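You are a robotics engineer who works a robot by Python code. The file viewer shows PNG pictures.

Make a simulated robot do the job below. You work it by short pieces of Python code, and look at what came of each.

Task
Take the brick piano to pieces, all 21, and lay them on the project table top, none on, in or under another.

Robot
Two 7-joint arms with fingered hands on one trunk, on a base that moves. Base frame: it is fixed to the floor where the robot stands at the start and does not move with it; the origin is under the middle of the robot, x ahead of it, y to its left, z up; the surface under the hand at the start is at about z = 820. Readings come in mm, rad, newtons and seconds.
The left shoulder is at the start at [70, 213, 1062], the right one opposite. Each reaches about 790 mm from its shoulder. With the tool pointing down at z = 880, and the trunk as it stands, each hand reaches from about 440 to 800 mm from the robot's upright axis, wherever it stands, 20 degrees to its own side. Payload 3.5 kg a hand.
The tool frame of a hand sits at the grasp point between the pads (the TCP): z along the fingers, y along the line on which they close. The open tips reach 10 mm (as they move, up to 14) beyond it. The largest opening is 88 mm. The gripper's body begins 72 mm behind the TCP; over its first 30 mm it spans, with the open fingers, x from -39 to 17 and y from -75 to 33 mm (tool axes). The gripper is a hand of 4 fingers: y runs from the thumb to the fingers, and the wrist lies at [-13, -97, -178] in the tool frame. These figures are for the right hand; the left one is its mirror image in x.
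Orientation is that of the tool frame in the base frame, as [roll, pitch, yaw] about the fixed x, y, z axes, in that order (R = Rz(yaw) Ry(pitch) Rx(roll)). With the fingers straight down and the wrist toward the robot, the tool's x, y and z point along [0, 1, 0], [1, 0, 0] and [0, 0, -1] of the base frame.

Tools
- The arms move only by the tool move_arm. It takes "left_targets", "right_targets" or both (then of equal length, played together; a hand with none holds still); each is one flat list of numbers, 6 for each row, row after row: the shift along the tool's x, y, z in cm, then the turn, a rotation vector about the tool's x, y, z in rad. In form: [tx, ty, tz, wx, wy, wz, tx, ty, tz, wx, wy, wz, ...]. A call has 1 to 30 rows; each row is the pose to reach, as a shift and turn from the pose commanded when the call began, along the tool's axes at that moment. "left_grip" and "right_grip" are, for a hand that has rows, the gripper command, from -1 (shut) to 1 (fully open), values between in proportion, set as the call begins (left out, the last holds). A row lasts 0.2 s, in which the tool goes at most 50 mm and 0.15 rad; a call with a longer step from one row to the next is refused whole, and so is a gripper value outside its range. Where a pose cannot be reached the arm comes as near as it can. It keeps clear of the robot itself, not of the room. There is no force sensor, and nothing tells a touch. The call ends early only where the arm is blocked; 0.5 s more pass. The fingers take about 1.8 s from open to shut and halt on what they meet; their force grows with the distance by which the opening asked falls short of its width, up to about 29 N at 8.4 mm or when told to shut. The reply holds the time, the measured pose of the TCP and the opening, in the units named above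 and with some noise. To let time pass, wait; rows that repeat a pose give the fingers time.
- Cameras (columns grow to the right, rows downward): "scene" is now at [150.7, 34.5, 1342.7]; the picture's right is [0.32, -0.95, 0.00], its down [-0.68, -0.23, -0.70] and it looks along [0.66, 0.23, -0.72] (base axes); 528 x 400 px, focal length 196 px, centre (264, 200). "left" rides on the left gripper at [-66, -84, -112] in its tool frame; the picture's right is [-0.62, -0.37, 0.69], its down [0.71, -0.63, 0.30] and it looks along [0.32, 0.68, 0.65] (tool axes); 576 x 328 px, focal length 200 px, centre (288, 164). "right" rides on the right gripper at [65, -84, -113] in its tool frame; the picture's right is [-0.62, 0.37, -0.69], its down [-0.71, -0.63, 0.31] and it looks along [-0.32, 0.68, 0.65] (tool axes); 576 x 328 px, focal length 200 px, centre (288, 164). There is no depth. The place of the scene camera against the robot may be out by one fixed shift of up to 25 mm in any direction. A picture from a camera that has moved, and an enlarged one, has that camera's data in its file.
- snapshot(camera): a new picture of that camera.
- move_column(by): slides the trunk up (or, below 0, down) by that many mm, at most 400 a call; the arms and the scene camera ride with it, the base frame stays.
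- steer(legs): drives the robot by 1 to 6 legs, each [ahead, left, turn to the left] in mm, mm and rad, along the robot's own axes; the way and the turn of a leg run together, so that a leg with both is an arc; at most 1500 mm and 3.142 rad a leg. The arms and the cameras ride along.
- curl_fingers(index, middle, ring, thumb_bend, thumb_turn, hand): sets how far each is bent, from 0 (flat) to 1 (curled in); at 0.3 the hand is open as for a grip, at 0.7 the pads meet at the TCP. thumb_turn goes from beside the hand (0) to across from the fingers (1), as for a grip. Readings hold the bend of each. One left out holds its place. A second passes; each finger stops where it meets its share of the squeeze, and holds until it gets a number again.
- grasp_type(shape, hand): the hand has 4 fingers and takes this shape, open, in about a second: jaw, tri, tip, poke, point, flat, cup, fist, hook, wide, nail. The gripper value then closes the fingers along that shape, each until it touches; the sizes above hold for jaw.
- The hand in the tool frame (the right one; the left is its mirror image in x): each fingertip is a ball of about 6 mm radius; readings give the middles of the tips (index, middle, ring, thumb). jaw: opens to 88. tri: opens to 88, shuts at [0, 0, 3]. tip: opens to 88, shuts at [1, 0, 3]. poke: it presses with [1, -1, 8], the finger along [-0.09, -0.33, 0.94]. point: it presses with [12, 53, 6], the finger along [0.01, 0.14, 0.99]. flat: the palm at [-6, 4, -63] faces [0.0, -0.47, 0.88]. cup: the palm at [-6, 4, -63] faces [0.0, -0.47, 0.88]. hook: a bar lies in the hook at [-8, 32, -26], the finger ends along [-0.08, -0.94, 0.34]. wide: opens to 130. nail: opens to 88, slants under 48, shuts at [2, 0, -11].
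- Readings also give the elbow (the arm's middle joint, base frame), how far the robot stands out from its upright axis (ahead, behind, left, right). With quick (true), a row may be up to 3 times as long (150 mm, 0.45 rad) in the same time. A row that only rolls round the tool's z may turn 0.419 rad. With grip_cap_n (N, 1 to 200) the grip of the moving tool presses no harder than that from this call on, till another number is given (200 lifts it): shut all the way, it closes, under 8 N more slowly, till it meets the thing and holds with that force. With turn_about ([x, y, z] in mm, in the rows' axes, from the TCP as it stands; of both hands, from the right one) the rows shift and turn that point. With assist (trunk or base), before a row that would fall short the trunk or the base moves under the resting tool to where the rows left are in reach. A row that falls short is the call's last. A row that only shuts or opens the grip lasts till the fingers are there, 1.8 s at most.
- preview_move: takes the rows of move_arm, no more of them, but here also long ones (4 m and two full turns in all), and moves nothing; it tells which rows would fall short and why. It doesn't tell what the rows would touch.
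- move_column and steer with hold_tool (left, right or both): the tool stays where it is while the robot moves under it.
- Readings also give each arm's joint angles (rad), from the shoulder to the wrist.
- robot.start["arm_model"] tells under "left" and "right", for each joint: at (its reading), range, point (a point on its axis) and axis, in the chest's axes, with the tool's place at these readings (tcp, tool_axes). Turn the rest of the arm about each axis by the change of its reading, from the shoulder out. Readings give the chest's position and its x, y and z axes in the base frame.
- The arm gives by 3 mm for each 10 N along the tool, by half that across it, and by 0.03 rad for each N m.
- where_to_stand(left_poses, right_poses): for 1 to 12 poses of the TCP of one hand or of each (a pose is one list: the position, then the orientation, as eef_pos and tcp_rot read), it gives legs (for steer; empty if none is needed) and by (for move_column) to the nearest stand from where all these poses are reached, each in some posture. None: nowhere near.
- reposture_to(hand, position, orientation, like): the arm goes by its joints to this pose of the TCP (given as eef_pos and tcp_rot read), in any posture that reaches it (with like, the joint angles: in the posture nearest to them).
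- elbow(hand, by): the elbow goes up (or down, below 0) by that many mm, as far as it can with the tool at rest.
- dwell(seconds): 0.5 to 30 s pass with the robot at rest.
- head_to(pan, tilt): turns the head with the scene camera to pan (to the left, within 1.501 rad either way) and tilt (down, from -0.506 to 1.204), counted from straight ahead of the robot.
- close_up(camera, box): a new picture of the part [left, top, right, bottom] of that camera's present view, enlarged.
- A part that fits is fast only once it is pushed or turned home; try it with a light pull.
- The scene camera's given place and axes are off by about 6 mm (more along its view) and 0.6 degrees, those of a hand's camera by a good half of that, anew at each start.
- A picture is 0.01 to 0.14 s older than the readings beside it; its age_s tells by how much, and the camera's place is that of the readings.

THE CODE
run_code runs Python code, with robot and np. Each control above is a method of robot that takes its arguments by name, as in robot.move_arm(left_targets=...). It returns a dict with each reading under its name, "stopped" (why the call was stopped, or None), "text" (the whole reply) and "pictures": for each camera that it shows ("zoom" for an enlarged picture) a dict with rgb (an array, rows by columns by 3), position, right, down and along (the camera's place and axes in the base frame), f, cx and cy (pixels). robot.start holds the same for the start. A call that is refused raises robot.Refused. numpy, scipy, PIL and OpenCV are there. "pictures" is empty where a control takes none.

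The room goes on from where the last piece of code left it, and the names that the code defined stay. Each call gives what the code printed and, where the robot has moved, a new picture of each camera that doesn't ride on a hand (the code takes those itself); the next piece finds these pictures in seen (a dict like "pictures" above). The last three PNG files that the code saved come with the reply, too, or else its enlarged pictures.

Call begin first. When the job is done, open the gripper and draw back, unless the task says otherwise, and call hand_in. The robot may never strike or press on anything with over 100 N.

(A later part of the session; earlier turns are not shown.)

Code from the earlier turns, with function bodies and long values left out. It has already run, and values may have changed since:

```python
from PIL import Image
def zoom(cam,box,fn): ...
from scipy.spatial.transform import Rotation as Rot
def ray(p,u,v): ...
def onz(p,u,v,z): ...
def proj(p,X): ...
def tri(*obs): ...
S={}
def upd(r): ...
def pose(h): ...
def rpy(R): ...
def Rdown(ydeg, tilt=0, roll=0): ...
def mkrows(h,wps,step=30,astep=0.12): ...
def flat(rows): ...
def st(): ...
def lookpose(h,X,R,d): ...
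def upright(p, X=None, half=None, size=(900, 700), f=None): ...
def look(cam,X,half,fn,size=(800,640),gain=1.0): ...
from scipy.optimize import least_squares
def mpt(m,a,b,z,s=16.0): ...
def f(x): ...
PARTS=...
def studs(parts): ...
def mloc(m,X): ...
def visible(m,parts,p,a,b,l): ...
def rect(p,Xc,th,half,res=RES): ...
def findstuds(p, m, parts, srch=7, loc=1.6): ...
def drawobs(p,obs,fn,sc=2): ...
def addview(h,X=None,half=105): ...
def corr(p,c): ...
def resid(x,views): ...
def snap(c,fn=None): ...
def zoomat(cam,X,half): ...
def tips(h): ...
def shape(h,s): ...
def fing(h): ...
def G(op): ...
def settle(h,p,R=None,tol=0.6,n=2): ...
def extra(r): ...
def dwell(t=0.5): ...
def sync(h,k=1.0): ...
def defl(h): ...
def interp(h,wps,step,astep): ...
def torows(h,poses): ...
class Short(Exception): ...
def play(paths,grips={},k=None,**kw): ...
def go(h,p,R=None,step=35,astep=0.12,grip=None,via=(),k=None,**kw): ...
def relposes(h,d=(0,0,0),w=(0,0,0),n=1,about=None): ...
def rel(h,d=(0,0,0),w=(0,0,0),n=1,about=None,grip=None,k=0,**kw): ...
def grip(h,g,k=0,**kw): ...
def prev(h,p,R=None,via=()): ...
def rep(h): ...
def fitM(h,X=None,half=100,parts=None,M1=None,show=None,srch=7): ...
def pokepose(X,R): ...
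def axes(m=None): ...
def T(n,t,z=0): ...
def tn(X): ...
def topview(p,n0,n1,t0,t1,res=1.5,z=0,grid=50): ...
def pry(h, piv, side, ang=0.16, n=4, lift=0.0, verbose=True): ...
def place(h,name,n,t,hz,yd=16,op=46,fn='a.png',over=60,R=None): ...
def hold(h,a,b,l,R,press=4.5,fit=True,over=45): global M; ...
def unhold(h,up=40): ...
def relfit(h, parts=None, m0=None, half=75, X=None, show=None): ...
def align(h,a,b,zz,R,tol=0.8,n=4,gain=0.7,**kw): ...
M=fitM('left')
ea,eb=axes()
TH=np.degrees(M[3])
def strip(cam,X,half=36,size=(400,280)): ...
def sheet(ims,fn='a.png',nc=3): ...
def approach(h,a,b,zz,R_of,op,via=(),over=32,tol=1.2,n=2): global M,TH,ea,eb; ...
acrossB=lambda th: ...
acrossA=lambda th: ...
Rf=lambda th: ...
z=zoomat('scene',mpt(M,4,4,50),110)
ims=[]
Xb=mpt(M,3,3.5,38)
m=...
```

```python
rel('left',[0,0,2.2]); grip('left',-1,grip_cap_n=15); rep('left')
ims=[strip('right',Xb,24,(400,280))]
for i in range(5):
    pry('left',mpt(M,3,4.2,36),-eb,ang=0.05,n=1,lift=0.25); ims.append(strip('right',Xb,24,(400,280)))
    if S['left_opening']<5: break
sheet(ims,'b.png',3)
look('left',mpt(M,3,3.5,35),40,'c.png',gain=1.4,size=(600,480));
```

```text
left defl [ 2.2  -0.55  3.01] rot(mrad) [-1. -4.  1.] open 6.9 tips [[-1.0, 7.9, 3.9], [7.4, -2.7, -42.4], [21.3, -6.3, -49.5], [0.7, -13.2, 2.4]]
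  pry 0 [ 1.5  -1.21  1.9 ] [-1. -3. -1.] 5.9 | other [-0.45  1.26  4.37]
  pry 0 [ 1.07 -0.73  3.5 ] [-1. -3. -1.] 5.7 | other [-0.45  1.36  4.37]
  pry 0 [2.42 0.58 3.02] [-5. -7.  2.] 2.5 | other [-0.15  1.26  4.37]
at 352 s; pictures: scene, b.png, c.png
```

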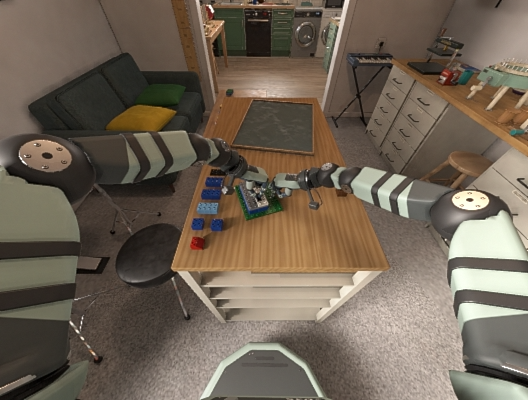

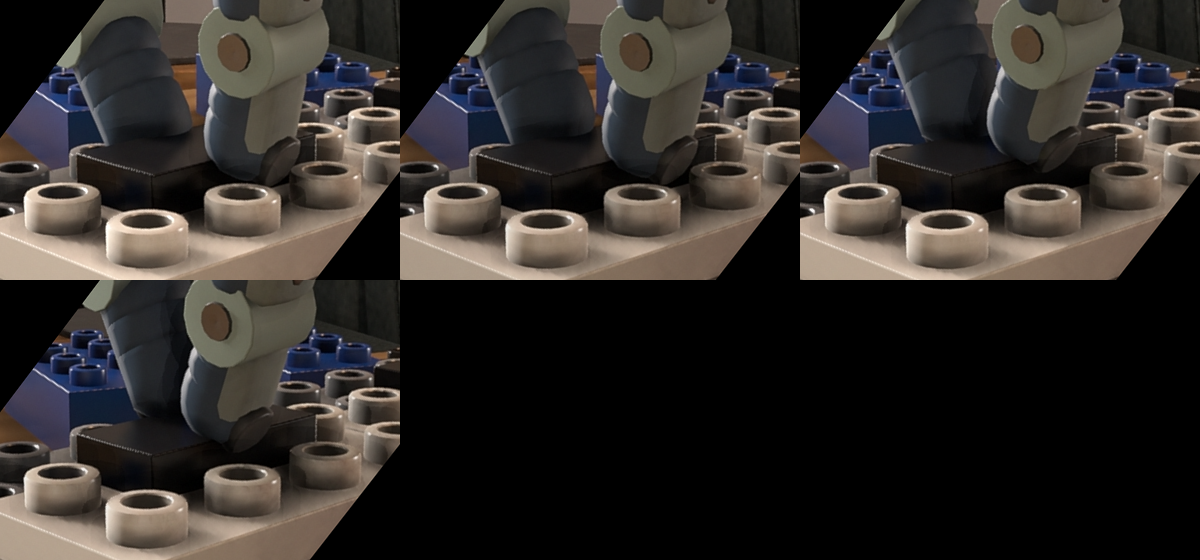

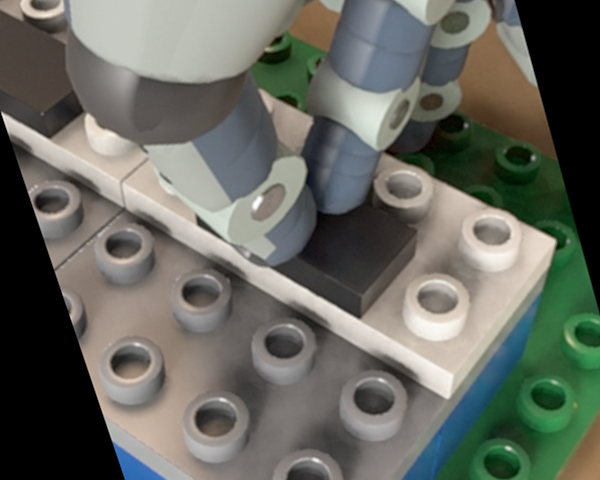

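```python
rel('left',[0,0,8],n=2,k=0.8)
go('left',mpt(M,3,3,60),Rdown(TH-90,0),step=10)
shape('left','nail')
ims=[]
for op in (46,34,24,14):
    grip('left',G(op),grip_cap_n=200); fing('left')
    ims.append(upright(zoomat('right',mpt(M,3,3,68),38),mpt(M,3,3,68),46,(600,420))['rgb'])
sheet(ims,'b.png',2)
look('left',mpt(M,3,3,70),40,'c.png',gain=1.4,size=(600,480));
```

```text
left nail open 49.6 bend [0.55, 0.93, 0.95, 0.38, 1.0] tips [[0.0, 29.4, -8.7], [7.1, -4.3, -40.4], [21.0, -6.5, -46.9], [-0.1, -29.7, -9.9]]
left nail open 34.0 bend [0.63, 0.93, 0.95, 0.44, 1.0] tips [[-1.6, 23.4, -9.8], [7.9, -3.5, -39.0], [21.0, -6.3, -46.0], [-1.3, -23.2, -12.1]]
left nail open 23.4 bend [0.7, 0.93, 0.95, 0.5, 1.0] tips [[-2.0, 18.3, -9.9], [8.3, -3.0, -40.1], [21.1, -5.4, -46.7], [-0.9, -19.2, -11.2]]
left nail open 12.6 bend [0.72, 0.93, 0.95, 0.5, 1.0] tips [[-1.9, 12.5, -9.9], [6.6, -2.7, -40.2], [21.3, -5.9, -45.8], [-2.1, -13.2, -11.2]]
at 360 s; pictures: scene, b.png, c.png
```

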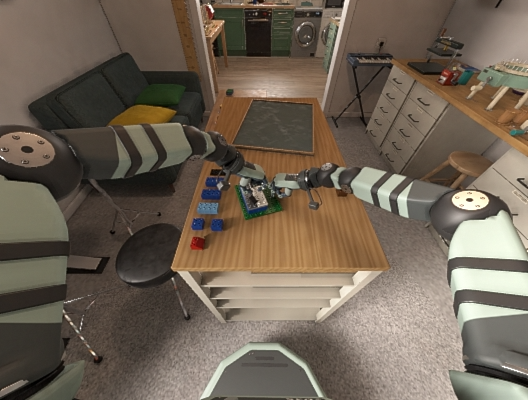

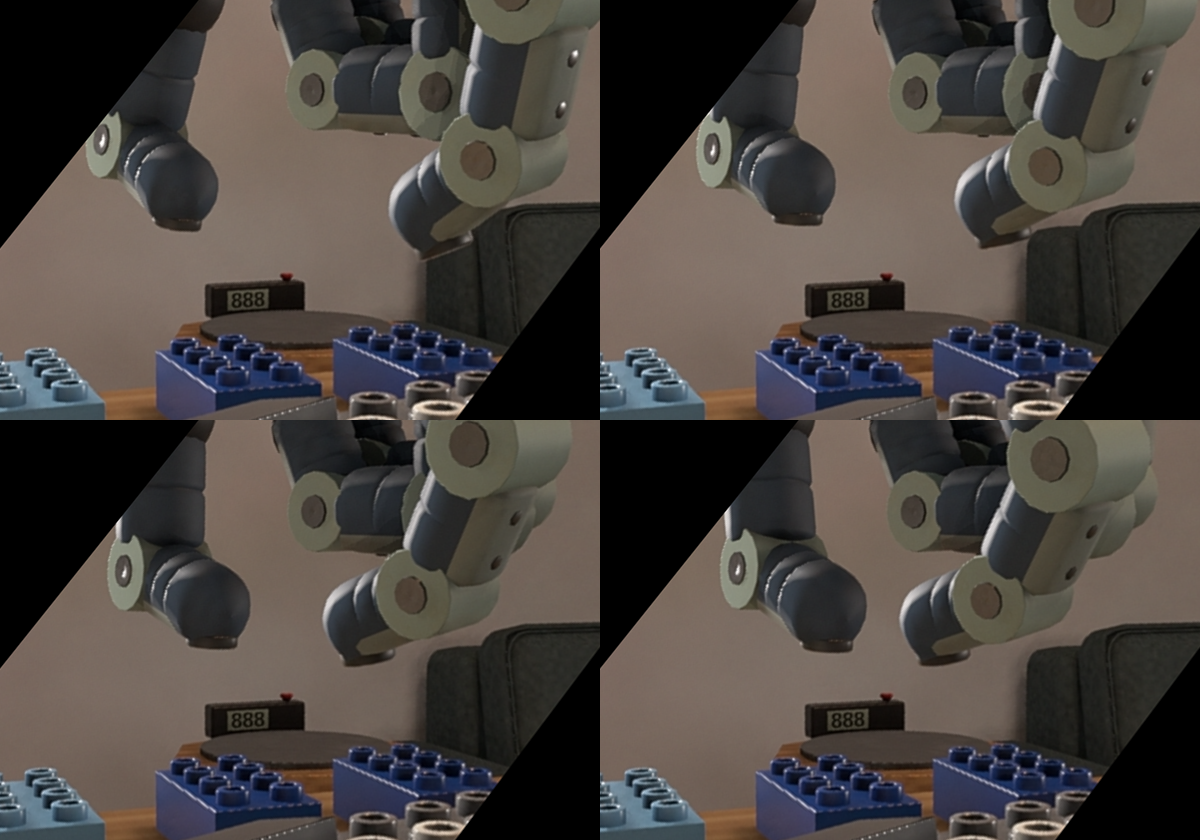

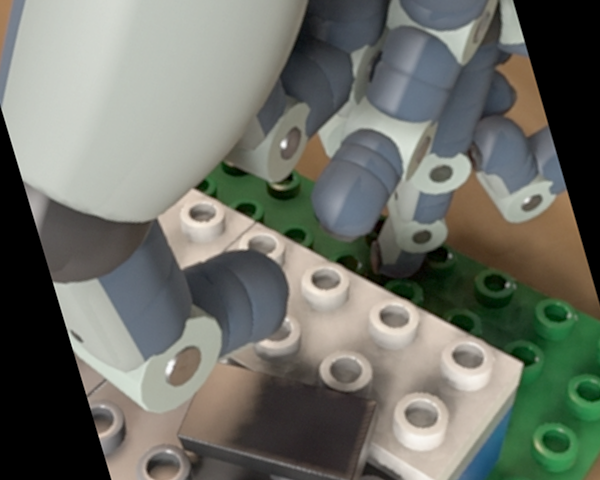

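```python
rel('left',[0,0,25],n=2,k=0.6)
qa=look('left',mpt(M,3,3,33),45,'a.png',gain=1.5,size=(700,560))
qb=look('right',mpt(M,3,3,33),40,'b.png',gain=1.5,size=(700,560))
z=zoomat('scene',mpt(M,4,4,30),80); Image.fromarray(z['rgb']).save('c.png')
```

```text
at 361 s; pictures: scene, a.png, b.png, c.png
```

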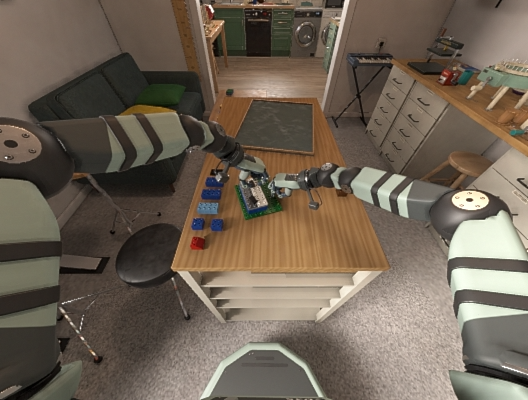

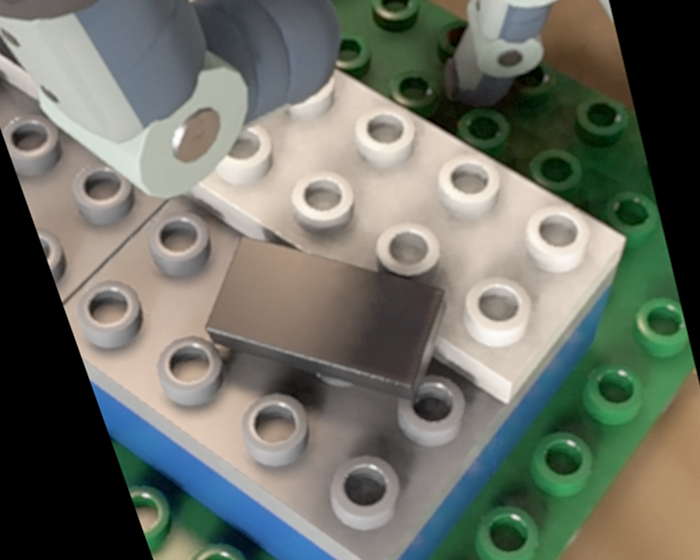

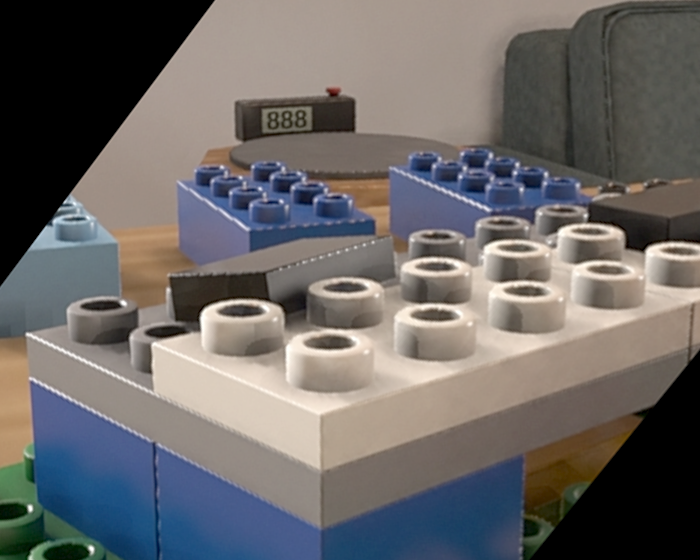

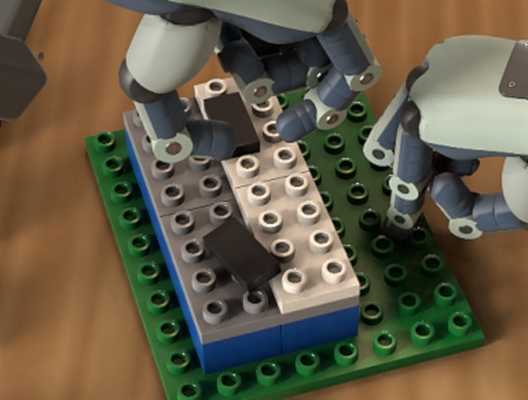

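```python
del PARTS['tn']
M=fitM('left'); ea,eb=axes(); TH=np.degrees(M[3])
for nm,a,b in (('A',(241,237),(393,237)),('B',(446,290),(268,270)),('C',(414,385),(170,274))):
    X,e=tri((qa,*a),(qb,*b)); print(nm,mloc(M,X),e)
def pnp_rect(p,uvs,L,W,x0):
    # corners order A(+L,+W) B(-L,+W) C(-L,-W) D(+L,-W) ; x0: centre(3), rotvec(3)
    loc=np.array([[L,-W,0],[-L,-W,0],[-L,W,0],[L,W,0]])/2
    def f(x): return (proj(p,x[:3]+loc@Rot.from_rotvec(x[3:]).as_matrix().T)-np.array(uvs)).ravel()
    s=least_squares(f,x0); return s.x,np.abs(s.fun).max()
x,e=pnp_rect(qa,[(241,237),(446,290),(414,385),(207,328)],31.8,15.8,np.r_[mpt(M,3,2.6,37),0,0,M[3]])
print(mloc(M,x[:3]),np.degrees(Rot.from_rotvec(x[3:]).as_euler('xyz')),e)
```

```text
fit left 35 med res 0.16 centre shift [3.15 1.34 0.  ] dth -1.25 th 34.8
A [59.25 41.7  36.13] [1.3, 1.3]
B [29.37 51.57 38.22] [1.1, 1.1]
C [24.59 37.56 35.75] [1.3, 1.3]
[44.51 42.41 31.94] [-5.87  0.76 54.35] 1.1159427379105011
at 361 s; pictures: 804_zoom.png
```

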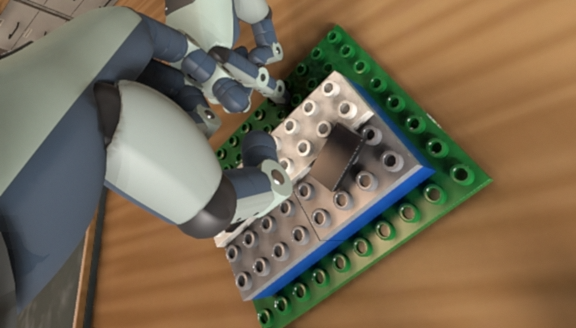

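```python
rel('left',[0,0,15],k=0.5); shape('left','tip')
R=Rdown(TH+18,0); a_,b_=41.5/16,37.5/16
go('left',mpt(M,a_,b_,62),R,grip=G(42),via=[(mpt(M,a_,b_,95),Rdown(0))])
m=align('left',a_,b_,50,R,n=2,tol=1.0,gain=0.85)
m=align('left',a_,b_,42,R,n=2,tol=0.8,gain=0.85)
print([mloc(m,t) for t in tips('left')])
qa=look('left',mpt(M,a_,b_,33),40,'a.png',gain=1.5,size=(600,480))
qb=look('right',mpt(M,a_,b_,33),40,'b.png',gain=1.5,size=(600,480))
```

```text
align left studs 42 res 0.13 err [ -2.28   1.97 -11.38] dz_model 0.2 yaw 34.9
  align left studs 38 res 0.17 err [ 1.78 -1.07 -1.14] dz_model 0.0 yaw 35.0
  align left studs 39 res 0.15 err [ 1.72 -0.9  -9.1 ] dz_model 0.0 yaw 35.0
  align left studs 38 res 0.21 err [-3.59  1.4  -1.8 ] dz_model 0.2 yaw 34.9
[array([69.6 , 32.22, 41.32]), array([39.13, 34.92, 83.19]), array([31.43, 22.16, 89.56]), array([17.32, 49.3 , 41.39])]
at 370 s; pictures: scene, a.png, b.png
```

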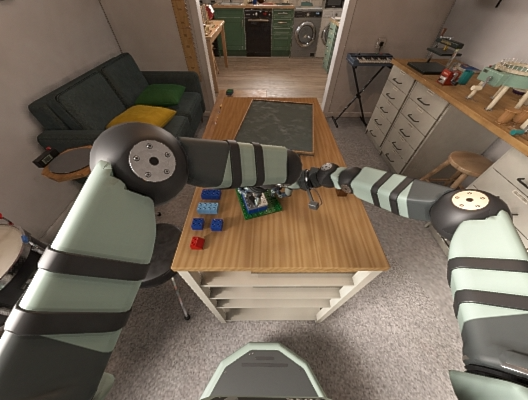

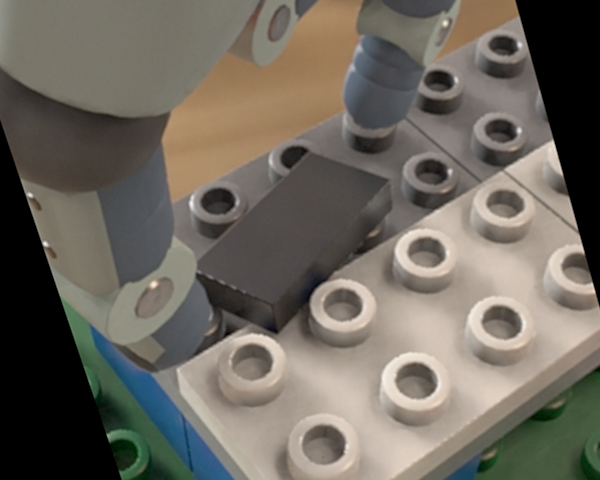

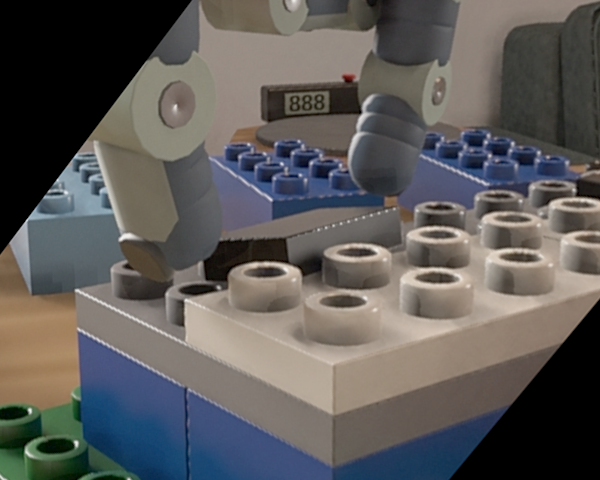

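```python
m=align('left',a_,b_,38.0,R,n=4,tol=0.8,gain=0.75)
print([mloc(m,t) for t in tips('left')][::3],defl('left')[0])
grip('left',-1,grip_cap_n=6); rep('left')
Xb=mpt(M,a_,b_,35); ims=[strip('right',Xb,32,(500,350)),strip('left',Xb,32,(500,350))]
rel('left',[0,0,10],n=4); rep('left')
ims+=[strip('right',Xb,32,(500,350)),strip('left',Xb,32,(500,350))]
sheet(ims,'a.png',2)
```

```text
align left studs 37 res 0.21 err [-3.56  1.23 -5.75] dz_model 0.3 yaw 34.9
  align left studs 36 res 0.18 err [ 1.28 -2.43 -2.93] dz_model -0.1 yaw 34.9
  align left studs 36 res 0.22 err [ 0.34  0.71 -0.6 ] dz_model -0.4 yaw 34.9
[array([66.78, 29.43, 36.11]), array([14.07, 47.13, 35.48])] [-0.54 -0.06  0.45]
left defl [-1.04 -0.26  0.25] rot(mrad) [ 0. -4.  1.] open 29.2 tips [[-0.7, 19.2, 2.7], [6.5, -2.8, -45.8], [20.6, -5.0, -53.0], [0.2, -21.0, 2.9]]
left defl [-0.74  0.04 -0.05] rot(mrad) [-1. -3.  1.] open 19.5 tips [[0.1, 15.2, 3.1], [7.3, -3.8, -41.4], [21.1, -6.0, -47.8], [0.0, -15.0, 2.2]]
at 378 s; pictures: scene, a.png
```

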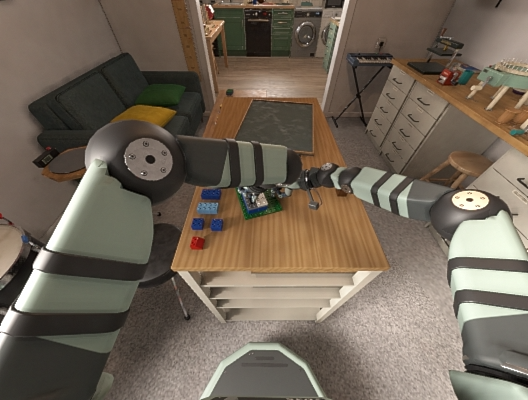

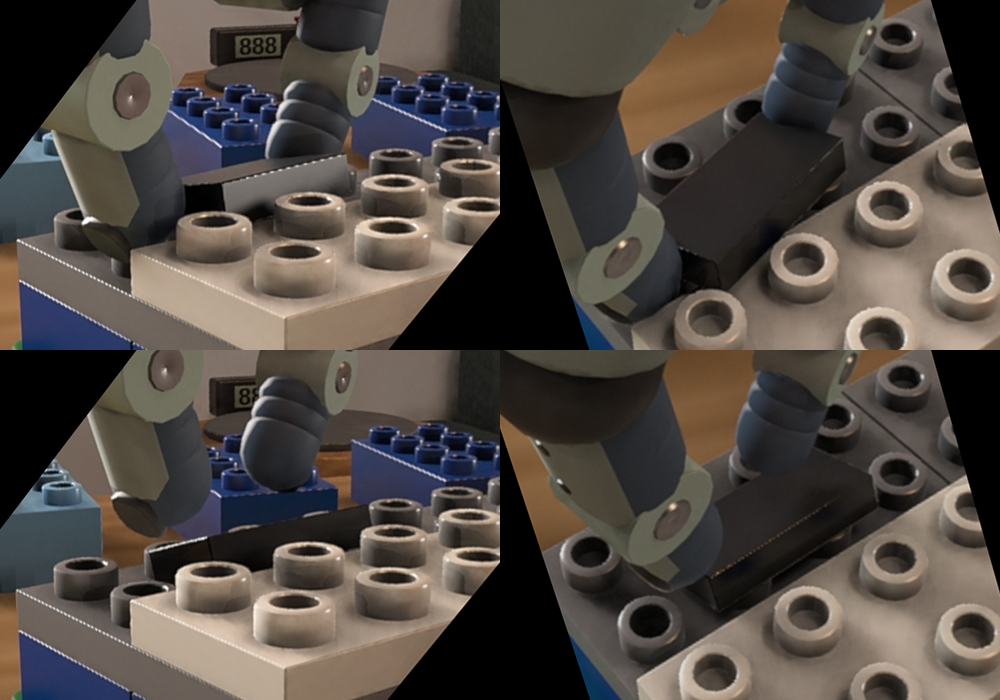

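```python
grip('left',G(44),grip_cap_n=200); rel('left',[0,0,28],n=2,k=0.6); dwell()
m=relfit('left')[0]
qa=look('left',mpt(M,2.8,2.2,33),36,'a.png',gain=1.6,size=(700,560))
qb=look('right',mpt(M,2.8,2.2,33),36,'b.png',gain=1.6,size=(700,560))
z=zoomat('scene',mpt(M,4,4,30),80); Image.fromarray(z['rgb']).save('c.png')
```

```text
at 380 s; pictures: scene, a.png, b.png, c.png
```

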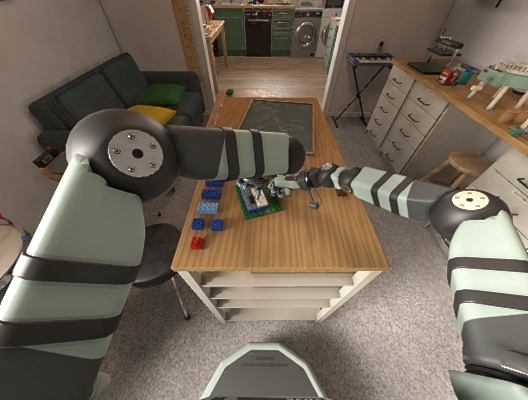

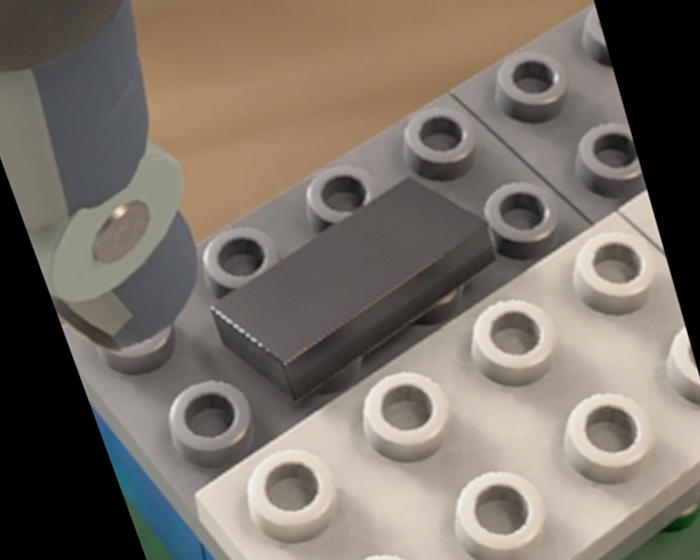

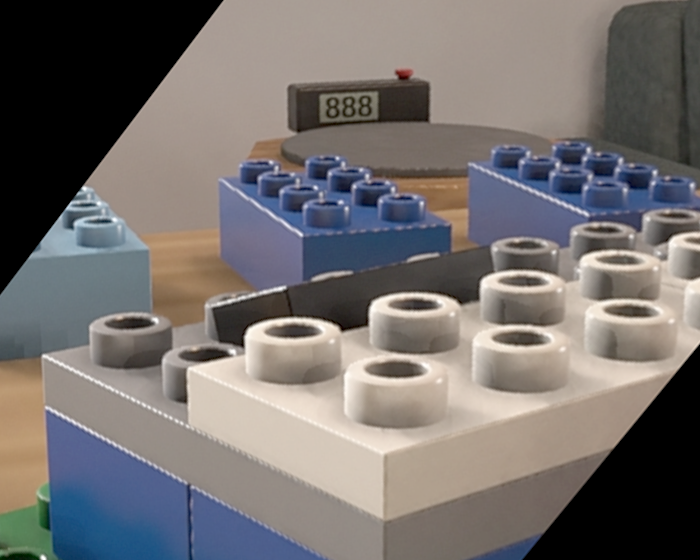

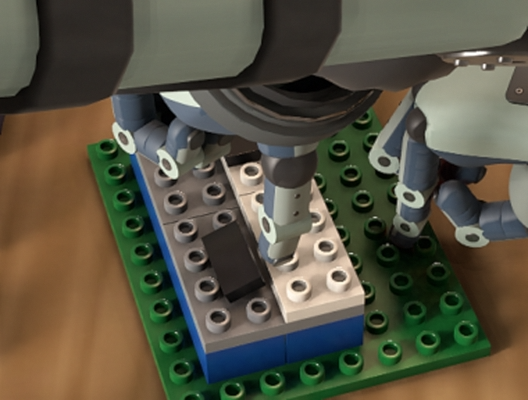

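```python
for nm,a,b in (('A',(488,224),(492,245)),('B',(284,364),(288,285)),('C',(211,306),(213,307))):
    X,e=tri((qa,*a),(qb,*b)); print(nm,mloc(m,X),e)
x,e=pnp_rect(qa,[(488,224),(284,364),(211,306),(410,180)],31.6,15.6,np.r_[mpt(M,3,2.3,34),0,0,M[3]])
print(mloc(m,x[:3]),np.degrees(Rot.from_rotvec(x[3:]).as_euler('xyz')),e)
# reference: white plate near-back top corner, grey near-back top corner
X,e=tri((qa,196,494),(qb,187,364)); print('white corner',mloc(m,X),e)
X,e=tri((qa,292,479),(qb,293,326)); print('white stud',mloc(m,X),e)
```

```text
A [63.56 43.27 36.52] [0.4, 0.4]
B [32.52 44.02 36.68] [0.3, 0.3]
C [32.48 29.12 30.97] [0.2, 0.2]
[49.44 33.97 29.88] [-19.96   0.11  35.94] 0.9587884030737541
white corner [16.37 48.98 32.01] [0.1, 0.1]
white stud [24.62 55.85 36.11] [0.2, 0.2]
at 380 s; pictures: none, as the robot has not moved
```

```python
M=fitM('left'); ea,eb=axes(); TH=np.degrees(M[3])
R=Rdown(TH,1); a_,b_=48.2/16,40.5/16
go('left',mpt(M,a_,b_,48),R,grip=G(37),step=8)
m=align('left',a_,b_,44,R,n=3,tol=0.9,gain=0.7)
m=align('left',a_,b_,38,R,n=3,tol=0.7,gain=0.7)
print([mloc(m,t) for t in tips('left')][::3],defl('left')[0])
rel('left',[0,0,-1.0])
grip('left',-1,grip_cap_n=10); dwell(1.0); rep('left')
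Xb=mpt(M,a_,b_,35); ims=[strip('right',Xb,32,(500,350)),strip('left',Xb,32,(500,350))]
rel('left',[0,0,5],n=3); rep('left')
ims+=[strip('right',Xb,32,(500,350)),strip('left',Xb,32,(500,350))]
sheet(ims,'a.png',2)
```

```text
fit left 47 med res 0.13 centre shift [-2.98  0.77  0.  ] dth 0.18 th 34.9
  align left studs 43 res 0.07 err [ 2.34 -0.31 -6.02] dz_model -1.0 yaw 34.9
  align left studs 43 res 0.25 err [-0.01 -0.16  1.77] dz_model -0.5 yaw 34.9
  align left studs 42 res 0.24 err [-0.16 -1.03  1.36] dz_model 0.0 yaw 34.9
  align left studs 42 res 0.22 err [-0.15 -1.08 -4.49] dz_model 0.1 yaw 34.9
  align left studs 40 res 0.19 err [-0.89 -2.02 -3.99] dz_model -0.3 yaw 34.9
  align left studs 39 res 0.22 err [ 1.69  0.97 -1.09] dz_model -0.3 yaw 35.0
[array([70.21, 40.46, 36.76]), array([21.22, 40.01, 35.6 ])] [-1.   -0.03 -0.87]
left defl [-0.1  -0.33  0.23] rot(mrad) [-0. -5.  8.] open 30.3 tips [[0.4, 18.9, 4.1], [7.2, -3.0, -44.0], [20.5, -4.9, -51.0], [0.3, -20.3, 2.1]]
left defl [ 0.   -0.73  0.03] rot(mrad) [-0. -5.  8.] open 22.7 tips [[-1.9, 14.6, 2.5], [6.5, -2.1, -47.4], [20.3, -3.5, -52.6], [-0.5, -15.4, 2.5]]
at 391 s; pictures: scene, a.png
```

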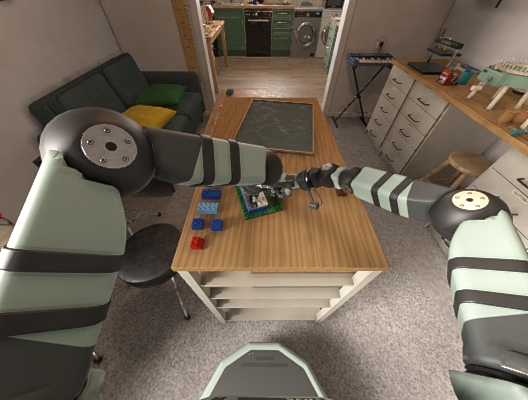

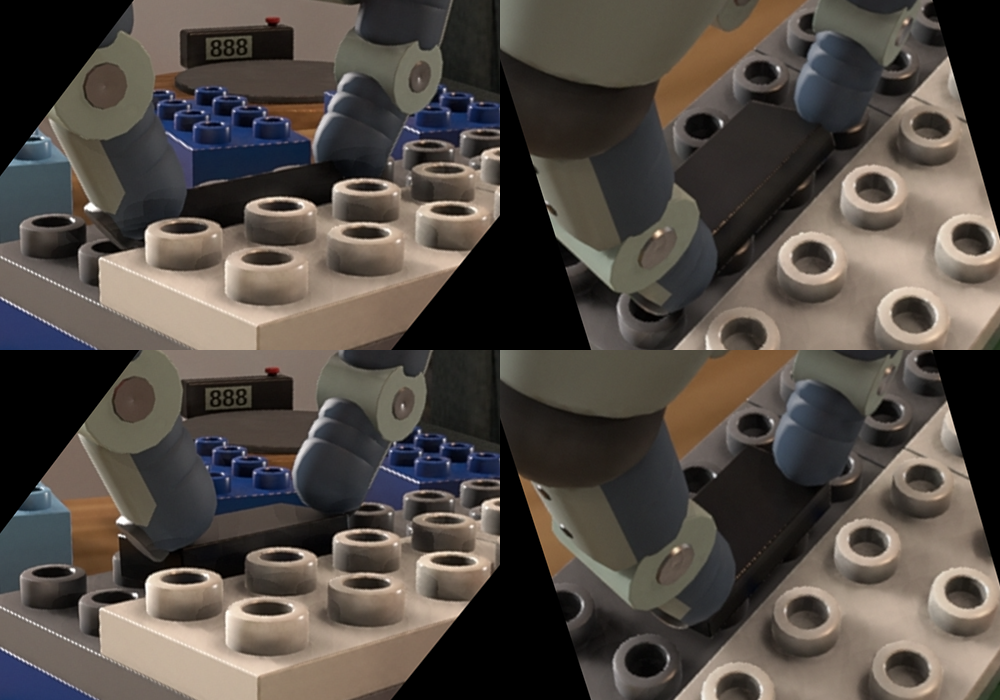

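```python
rel('left',[0,0,6],n=3); grip('left',G(44),grip_cap_n=200); rel('left',[0,0,22],n=2,k=0.6); dwell()
m=relfit('left')[0]
qa=look('left',mpt(M,2.8,2.2,33),36,'a.png',gain=1.6,size=(700,560))
qb=look('right',mpt(M,2.8,2.2,33),36,'b.png',gain=1.6,size=(700,560))
```

```text
at 394 s; pictures: scene, a.png, b.png
```

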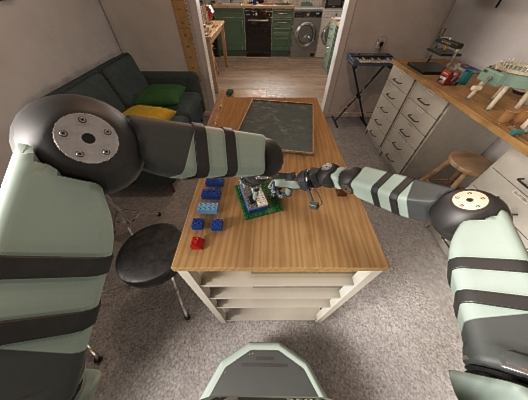

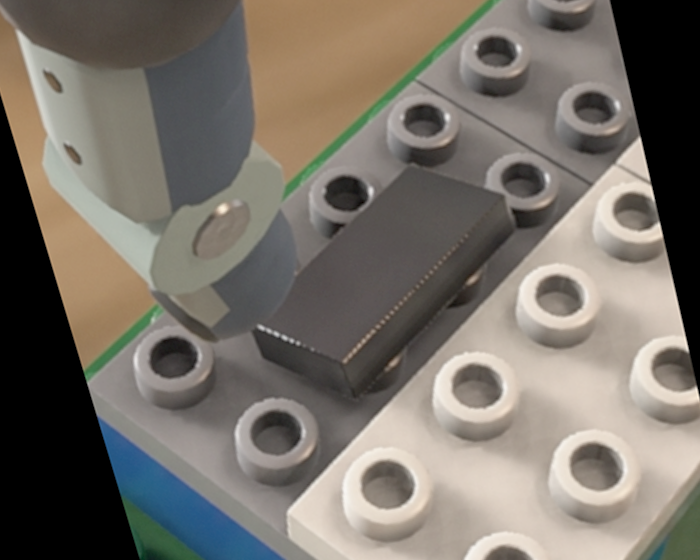

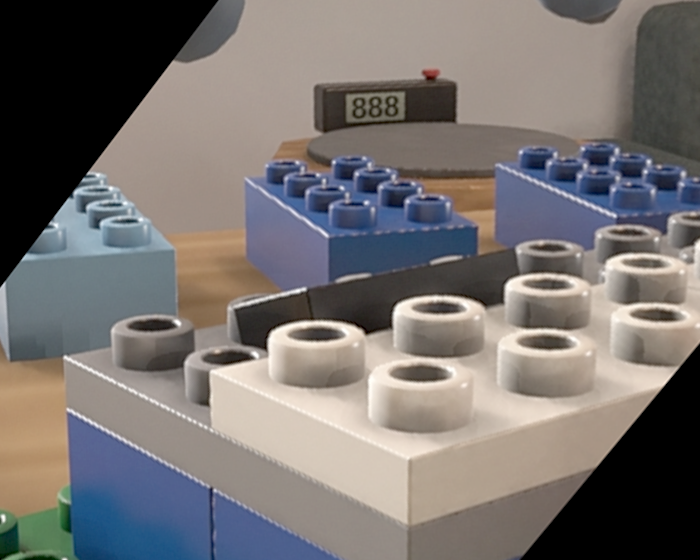

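```python
for nm,a,b in (('A',(503,192),(515,250)),('B',(344,363),(307,289)),('C',(252,326),(236,307))):
    X,e=tri((qa,*a),(qb,*b)); print(nm,mloc(m,X),e)
a_,b_=48.2/16,41.3/16
go('left',mpt(M,a_,b_,46),R,grip=G(37),step=8)
m=align('left',a_,b_,43,R,n=3,tol=0.9,gain=0.7)
m=align('left',a_,b_,37.5,R,n=4,tol=0.7,gain=0.7)
print([mloc(m,t) for t in tips('left')][::3],defl('left')[0])
grip('left',G(28),grip_cap_n=200); dwell(0.5); rep('left')
m=relfit('left')[0]; print([mloc(m,t) for t in tips('left')][::3])
Xb=mpt(M,a_,b_,35); ims=[strip('right',Xb,32,(500,350)),strip('left',Xb,32,(500,350))]
rel('left',[0,0,9],n=3); rep('left')
ims+=[strip('right',Xb,32,(500,350)),strip('left',Xb,32,(500,350))]
sheet(ims,'a.png',2)
```

```text
A [64.26 41.76 35.2 ] [0.3, 0.3]
B [32.5  42.59 35.58] [0.6, 0.6]
C [32.1  28.89 30.59] [0.5, 0.5]
  align left studs 41 res 0.13 err [ 0.56 -1.46 -3.88] dz_model -0.3 yaw 35.1
  align left studs 42 res 0.16 err [-0.05 -0.74 -1.05] dz_model -1.0 yaw 35.1
  align left studs 41 res 0.14 err [ 1.52  0.14 -2.09] dz_model -0.3 yaw 35.1
  align left studs 41 res 0.11 err [ 1.46  0.07 -7.57] dz_model -0.3 yaw 35.1
  align left studs 41 res 0.21 err [-1.11  1.01 -0.99] dz_model -0.1 yaw 35.2
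  align left studs 41 res 0.19 err [-0.17  0.55 -2.47] dz_model -1.2 yaw 35.1
  align left studs 41 res 0.17 err [-0.24  0.6  -2.45] dz_model -1.3 yaw 35.1
[array([71.81, 42.11, 36.9 ]), array([22.88, 41.67, 37.99])] [ 0.69 -0.94  3.73]
left defl [0.49 1.36 3.33] rot(mrad) [-1. -5.  1.] open 28.3 tips [[0.4, 19.6, 2.9], [6.8, -3.6, -44.8], [20.7, -5.3, -52.5], [-0.6, -17.2, 0.7]]
[array([69.4 , 38.69, 35.86]), array([32.56, 39.46, 37.3 ])]
left defl [-0.51  0.46  0.63] rot(mrad) [-0. -2. -1.] open 31.5 tips [[0.4, 19.6, 2.9], [6.5, -3.0, -39.9], [21.5, -5.9, -46.4], [0.1, -22.1, 2.2]]
at 406 s; pictures: scene, a.png
```

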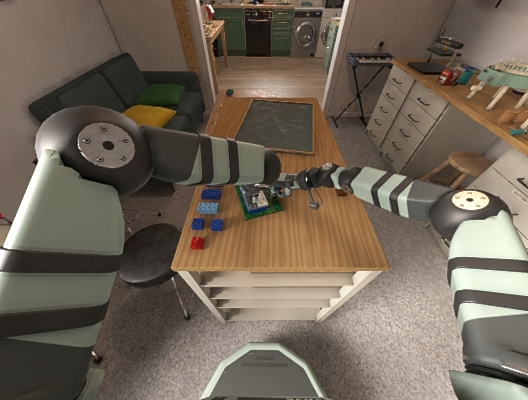

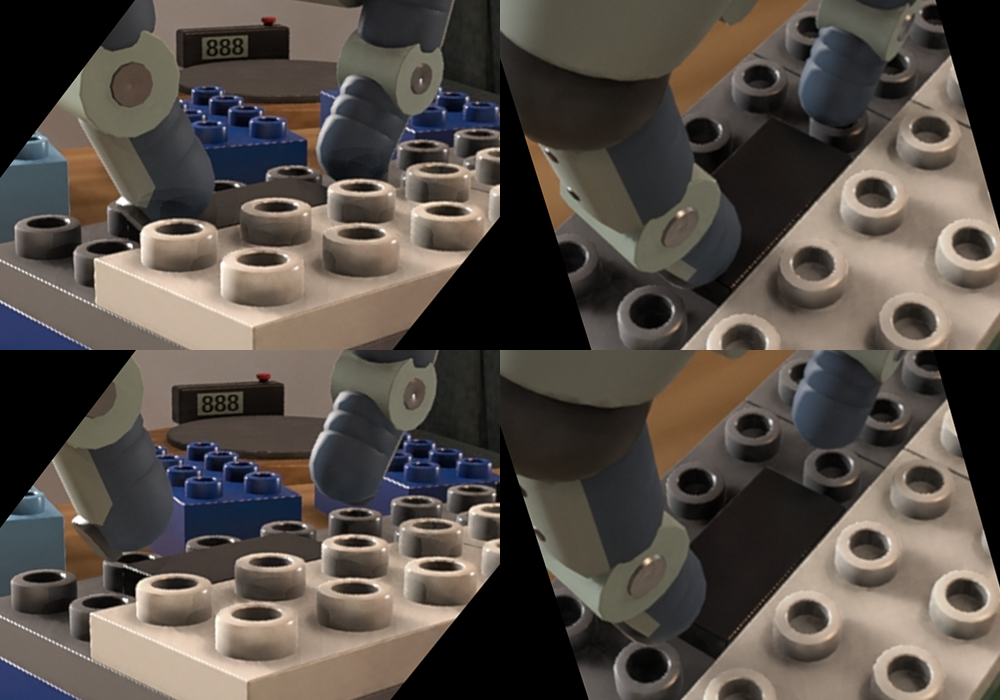

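```python
PARTS['tn']=(2,4,2,3,4,5,0)
rel('left',[0,0,35],n=2,k=0.6)
shape('left','nail'); grip('left',G(24))
Rf=lambda th:Rdown(th-90,1)
m=approach('left',7,3.5,38.0,Rf,24,via=[(mpt(M,5,2,95),Rdown(-10))],tol=0.8,n=3,over=25)
print([mloc(m,t)-[112,56,0] for t in tips('left')][::3],defl('left'))
ims=[]; Xb=mpt(M,7,3.5,38)
for i in range(4):
    rel('left',[0,0,-2.2],n=1); m=relfit('left')[0]; t=tips('left'); print(mloc(m,t[0])-[112,56,0],mloc(m,t[3])-[112,56,0],defl('left')[0],S['left_opening'])
    if defl('left')[0][2]>1.8: break
sheet([strip('right',Xb,30,(600,420)),strip('left',Xb,30,(600,420))],'b.png',2)
```

```text
fit left 38 med res 0.18 centre shift [-0.38 -0.09  0.  ] dth 0.34 th 35.3
  align left studs 26 res 0.21 err [-0.53  0.49  0.23] dz_model -0.1 yaw 35.3
[array([-2.39, 18.35, 48.4 ]), array([ -0.44, -18.16,  48.73])] (array([ 1.66, -0.66, -0.37]), array([-0., -0., -0.]))
[-3.17 16.98 47.17] [ -1.22 -19.53  47.5 ] [ 0.26 -0.16  0.03] 23.1
[-2.58 19.89 44.13] [ -0.52 -16.62  44.47] [ 1.86 -1.56  0.23] 23.1
[-2.48 15.07 43.17] [ -0.5  -21.44  43.51] [0.16 0.74 0.63] 23.1
[-0.47 17.83 39.57] [  1.54 -18.68  39.9 ] [1.46 0.04 0.53] 23.1
at 417 s; pictures: scene, b.png
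```

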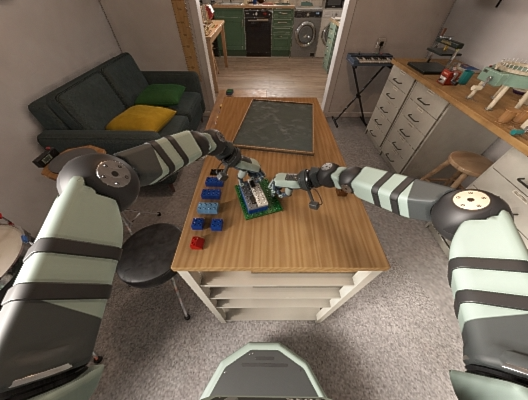

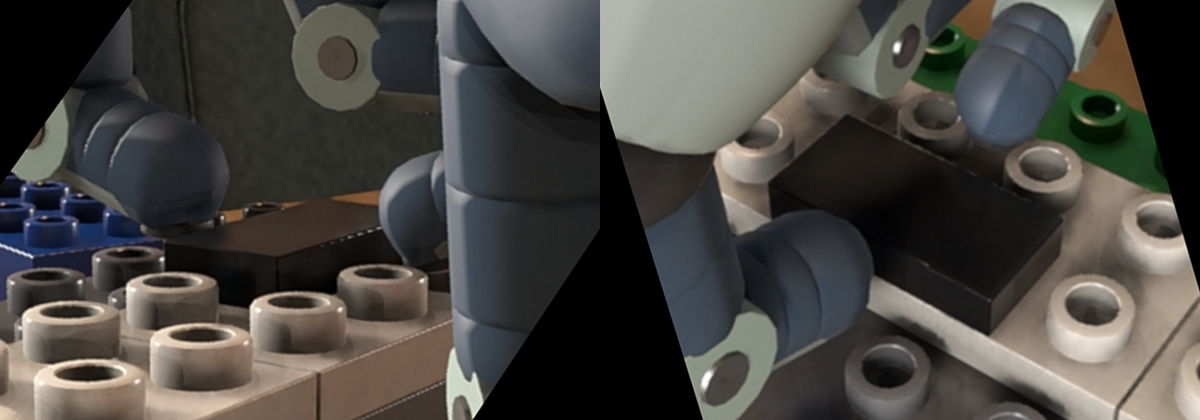

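```python
for i in range(3):
    rel('left',[0,0,-1.5],n=1); m=relfit('left')[0]; t=tips('left'); print(mloc(m,t[0])-[112,56,0],mloc(m,t[3])-[112,56,0],defl('left')[0],S['left_opening'])
    if defl('left')[0][2]>1.6: break
ims=[strip('right',Xb,30,(500,350)),strip('left',Xb,30,(500,350))]
grip('left',-1,grip_cap_n=12); rep('left')
m=relfit('left')[0]; t=tips('left'); print(mloc(m,t[0])-[112,56,0],mloc(m,t[3])-[112,56,0])
ims+=[strip('right',Xb,30,(500,350)),strip('left',Xb,30,(500,350))]
sheet(ims,'b.png',2)
```

```text
[-0.84 18.62 39.89] [  0.05 -17.59  39.87] [ 0.56 -1.96  1.33] 23.5
[-0.66 18.81 39.43] [  0.19 -17.4   39.26] [ 0.76 -2.16  2.43] 23.6
left defl [ 2.46 -0.06  1.43] rot(mrad) [-5. -6.  1.] open 10.9 tips [[-3.3, 9.7, -10.1], [7.2, -3.1, -45.1], [21.5, -6.1, -51.0], [-2.6, -14.9, -11.8]]
[ 0.19 10.66 37.5 ] [  1.01 -13.97  38.55]
at 421 s; pictures: scene, b.png
```

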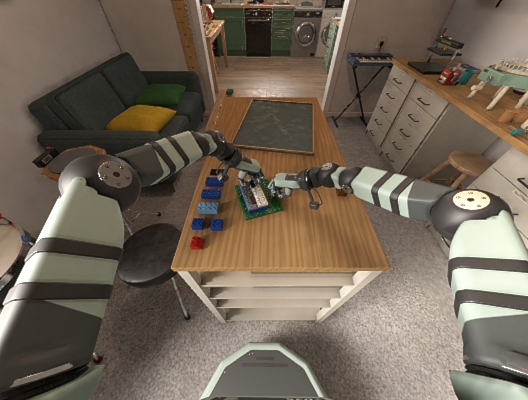

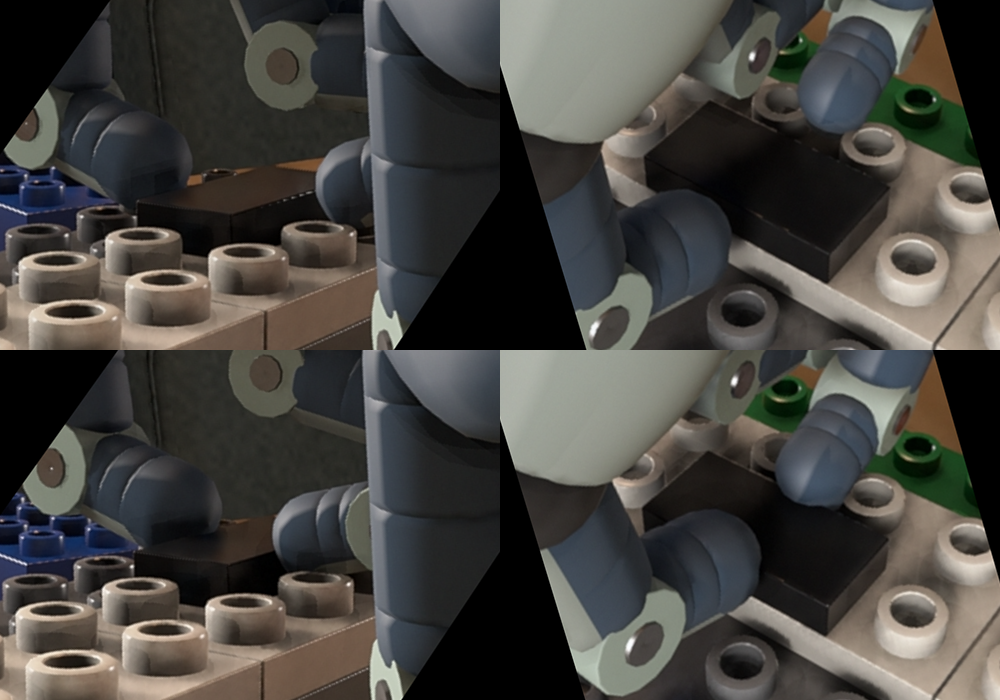

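```python
ims=[]
for i in range(3):
    pry('left',mpt(M,7,3,32+i),eb,ang=0.05,n=1,lift=1.3); ims.append(strip('right',Xb,30))
for i in range(3):
    rel('left',[0,0,2],n=1); rep('left'); ims.append(strip('right',Xb,30))
sheet(ims,'b.png',3)
look('left',Xb,40,'c.png',gain=1.5,size=(600,480));
```

```text
pry 0 [ 1.8  -0.73  0.09] [ 2. -1. -0.] 10.5 | other [-0.95 -0.44  4.67]
  pry 0 [ 1.26 -1.54 -1.26] [2. 1. 3.] 10.0 | other [-1.15 -0.34  4.67]
  pry 0 [ 0.44 -0.37 -0.32] [ 1. -3.  2.] 8.9 | other [-1.25 -0.44  4.57]
left defl [ 0.44 -2.67 -1.82] rot(mrad) [ 2. -1.  2.] open 8.5 tips [[-2.4, 9.5, -10.0], [6.9, -2.4, -48.6], [20.8, -4.3, -55.0], [-2.7, -14.1, -11.1]]
left defl [ 0.54 -2.97 -0.92] rot(mrad) [ 0. -2.  2.] open 8.4 tips [[-2.4, 9.5, -10.0], [6.9, -2.4, -48.6], [20.8, -4.3, -55.0], [-2.7, -14.1, -11.1]]
left defl [-0.36 -0.97 -2.22] rot(mrad) [ 0. -2.  2.] open 8.4 tips [[-2.4, 9.5, -10.0], [6.9, -2.4, -48.6], [20.8, -4.3, -55.0], [-2.7, -14.1, -11.1]]
at 425 s; pictures: scene, b.png, c.png
```

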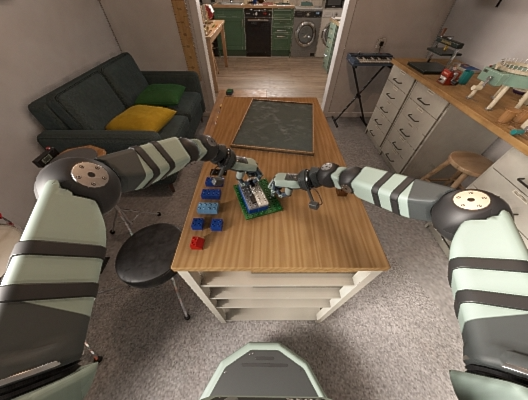

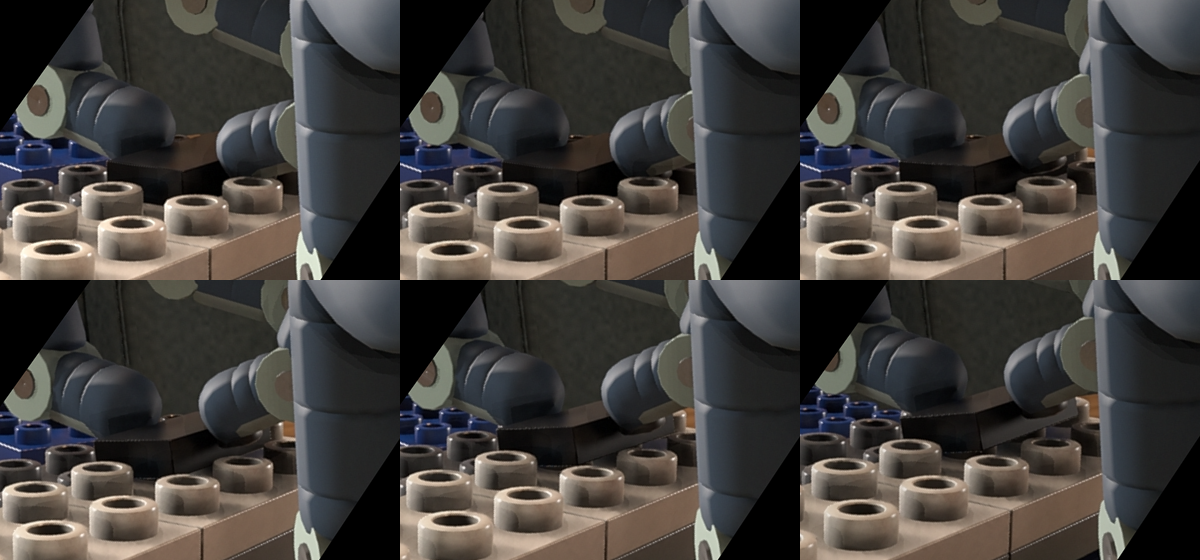

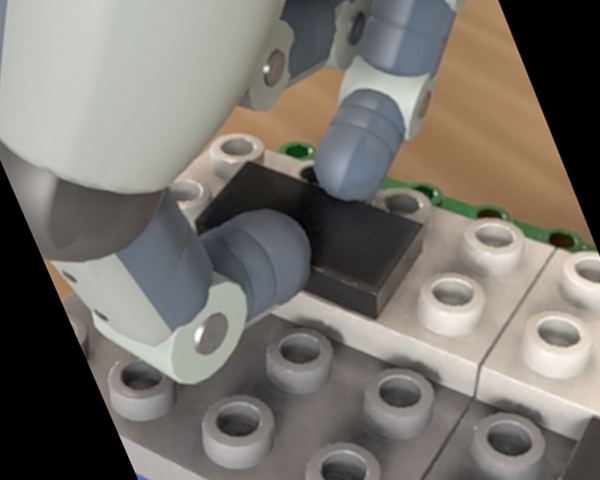

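```python
del PARTS['tf']
rel('left',[0,0,22],n=3,k=0.5); print(S['left_opening'])
Rp=Rdown(5,1)
prev('left',T(470,180,-2),Rp,via=[(T(500,160,62),Rp)])
go('left',T(470,180,25),Rp,via=[(T(490,170,62),Rp)],step=25); rep('left')
look('left',T(470,180,25),45,'a.png',gain=1.4,size=(500,400))
go('left',T(470,180,-2.5),Rp,step=8,k=0,via=[(T(470,180,4),Rp)]); rep('left')
look('left',T(470,180,3),45,'b.png',gain=1.4,size=(500,400));
```

```text
0.4
every row is in reach
left defl [ 0.07 -0.14  0.06] rot(mrad) [-1. -0. -1.] open 0.4 tips [[-4.2, 2.6, -10.3], [7.1, -1.8, -48.8], [21.2, -4.8, -53.8], [-1.5, -6.2, -11.9]]
left defl [ 0.32 -1.18  0.8 ] rot(mrad) [-1.  1.  2.] open 0.4 tips [[-4.2, 2.6, -10.3], [7.1, -1.8, -48.8], [21.2, -4.8, -53.8], [-1.5, -6.2, -11.9]]
at 431 s; pictures: scene, a.png, b.png
```

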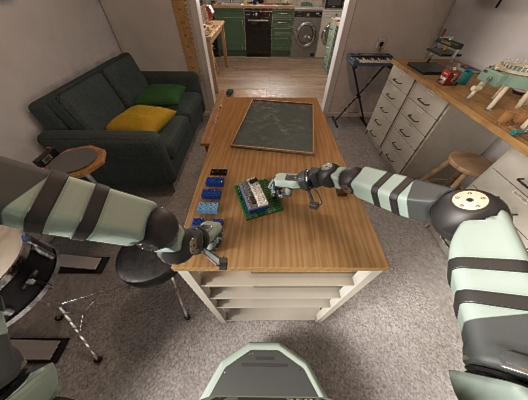

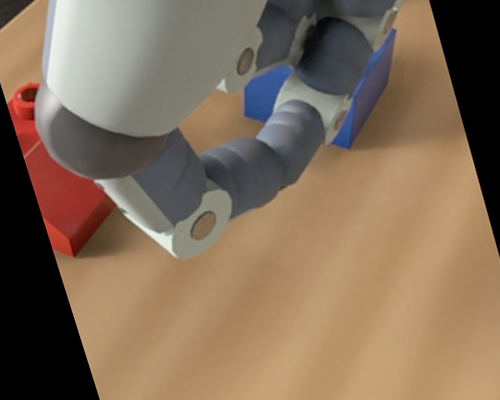

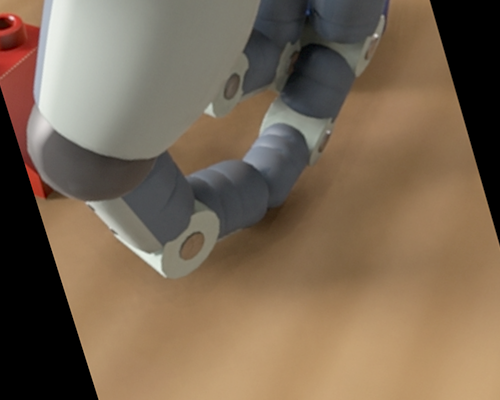

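```python
rel('left',[0,0,70],n=3,k=0.6)
go('left',mpt(M,4,1,85),Rdown(0,0),grip=G(30),grip_cap_n=200)
z=zoomat('scene',mpt(M,5,4,20),130); Image.fromarray(z['rgb']).save('c.png')
qa=look('left',mpt(M,6,3,30),70,'a.png',gain=1.5,size=(700,560))
qb=look('right',mpt(M,6,3,30),60,'b.png',gain=1.5,size=(700,560))
```

```text
at 433 s; pictures: scene, c.png, a.png, b.png
```

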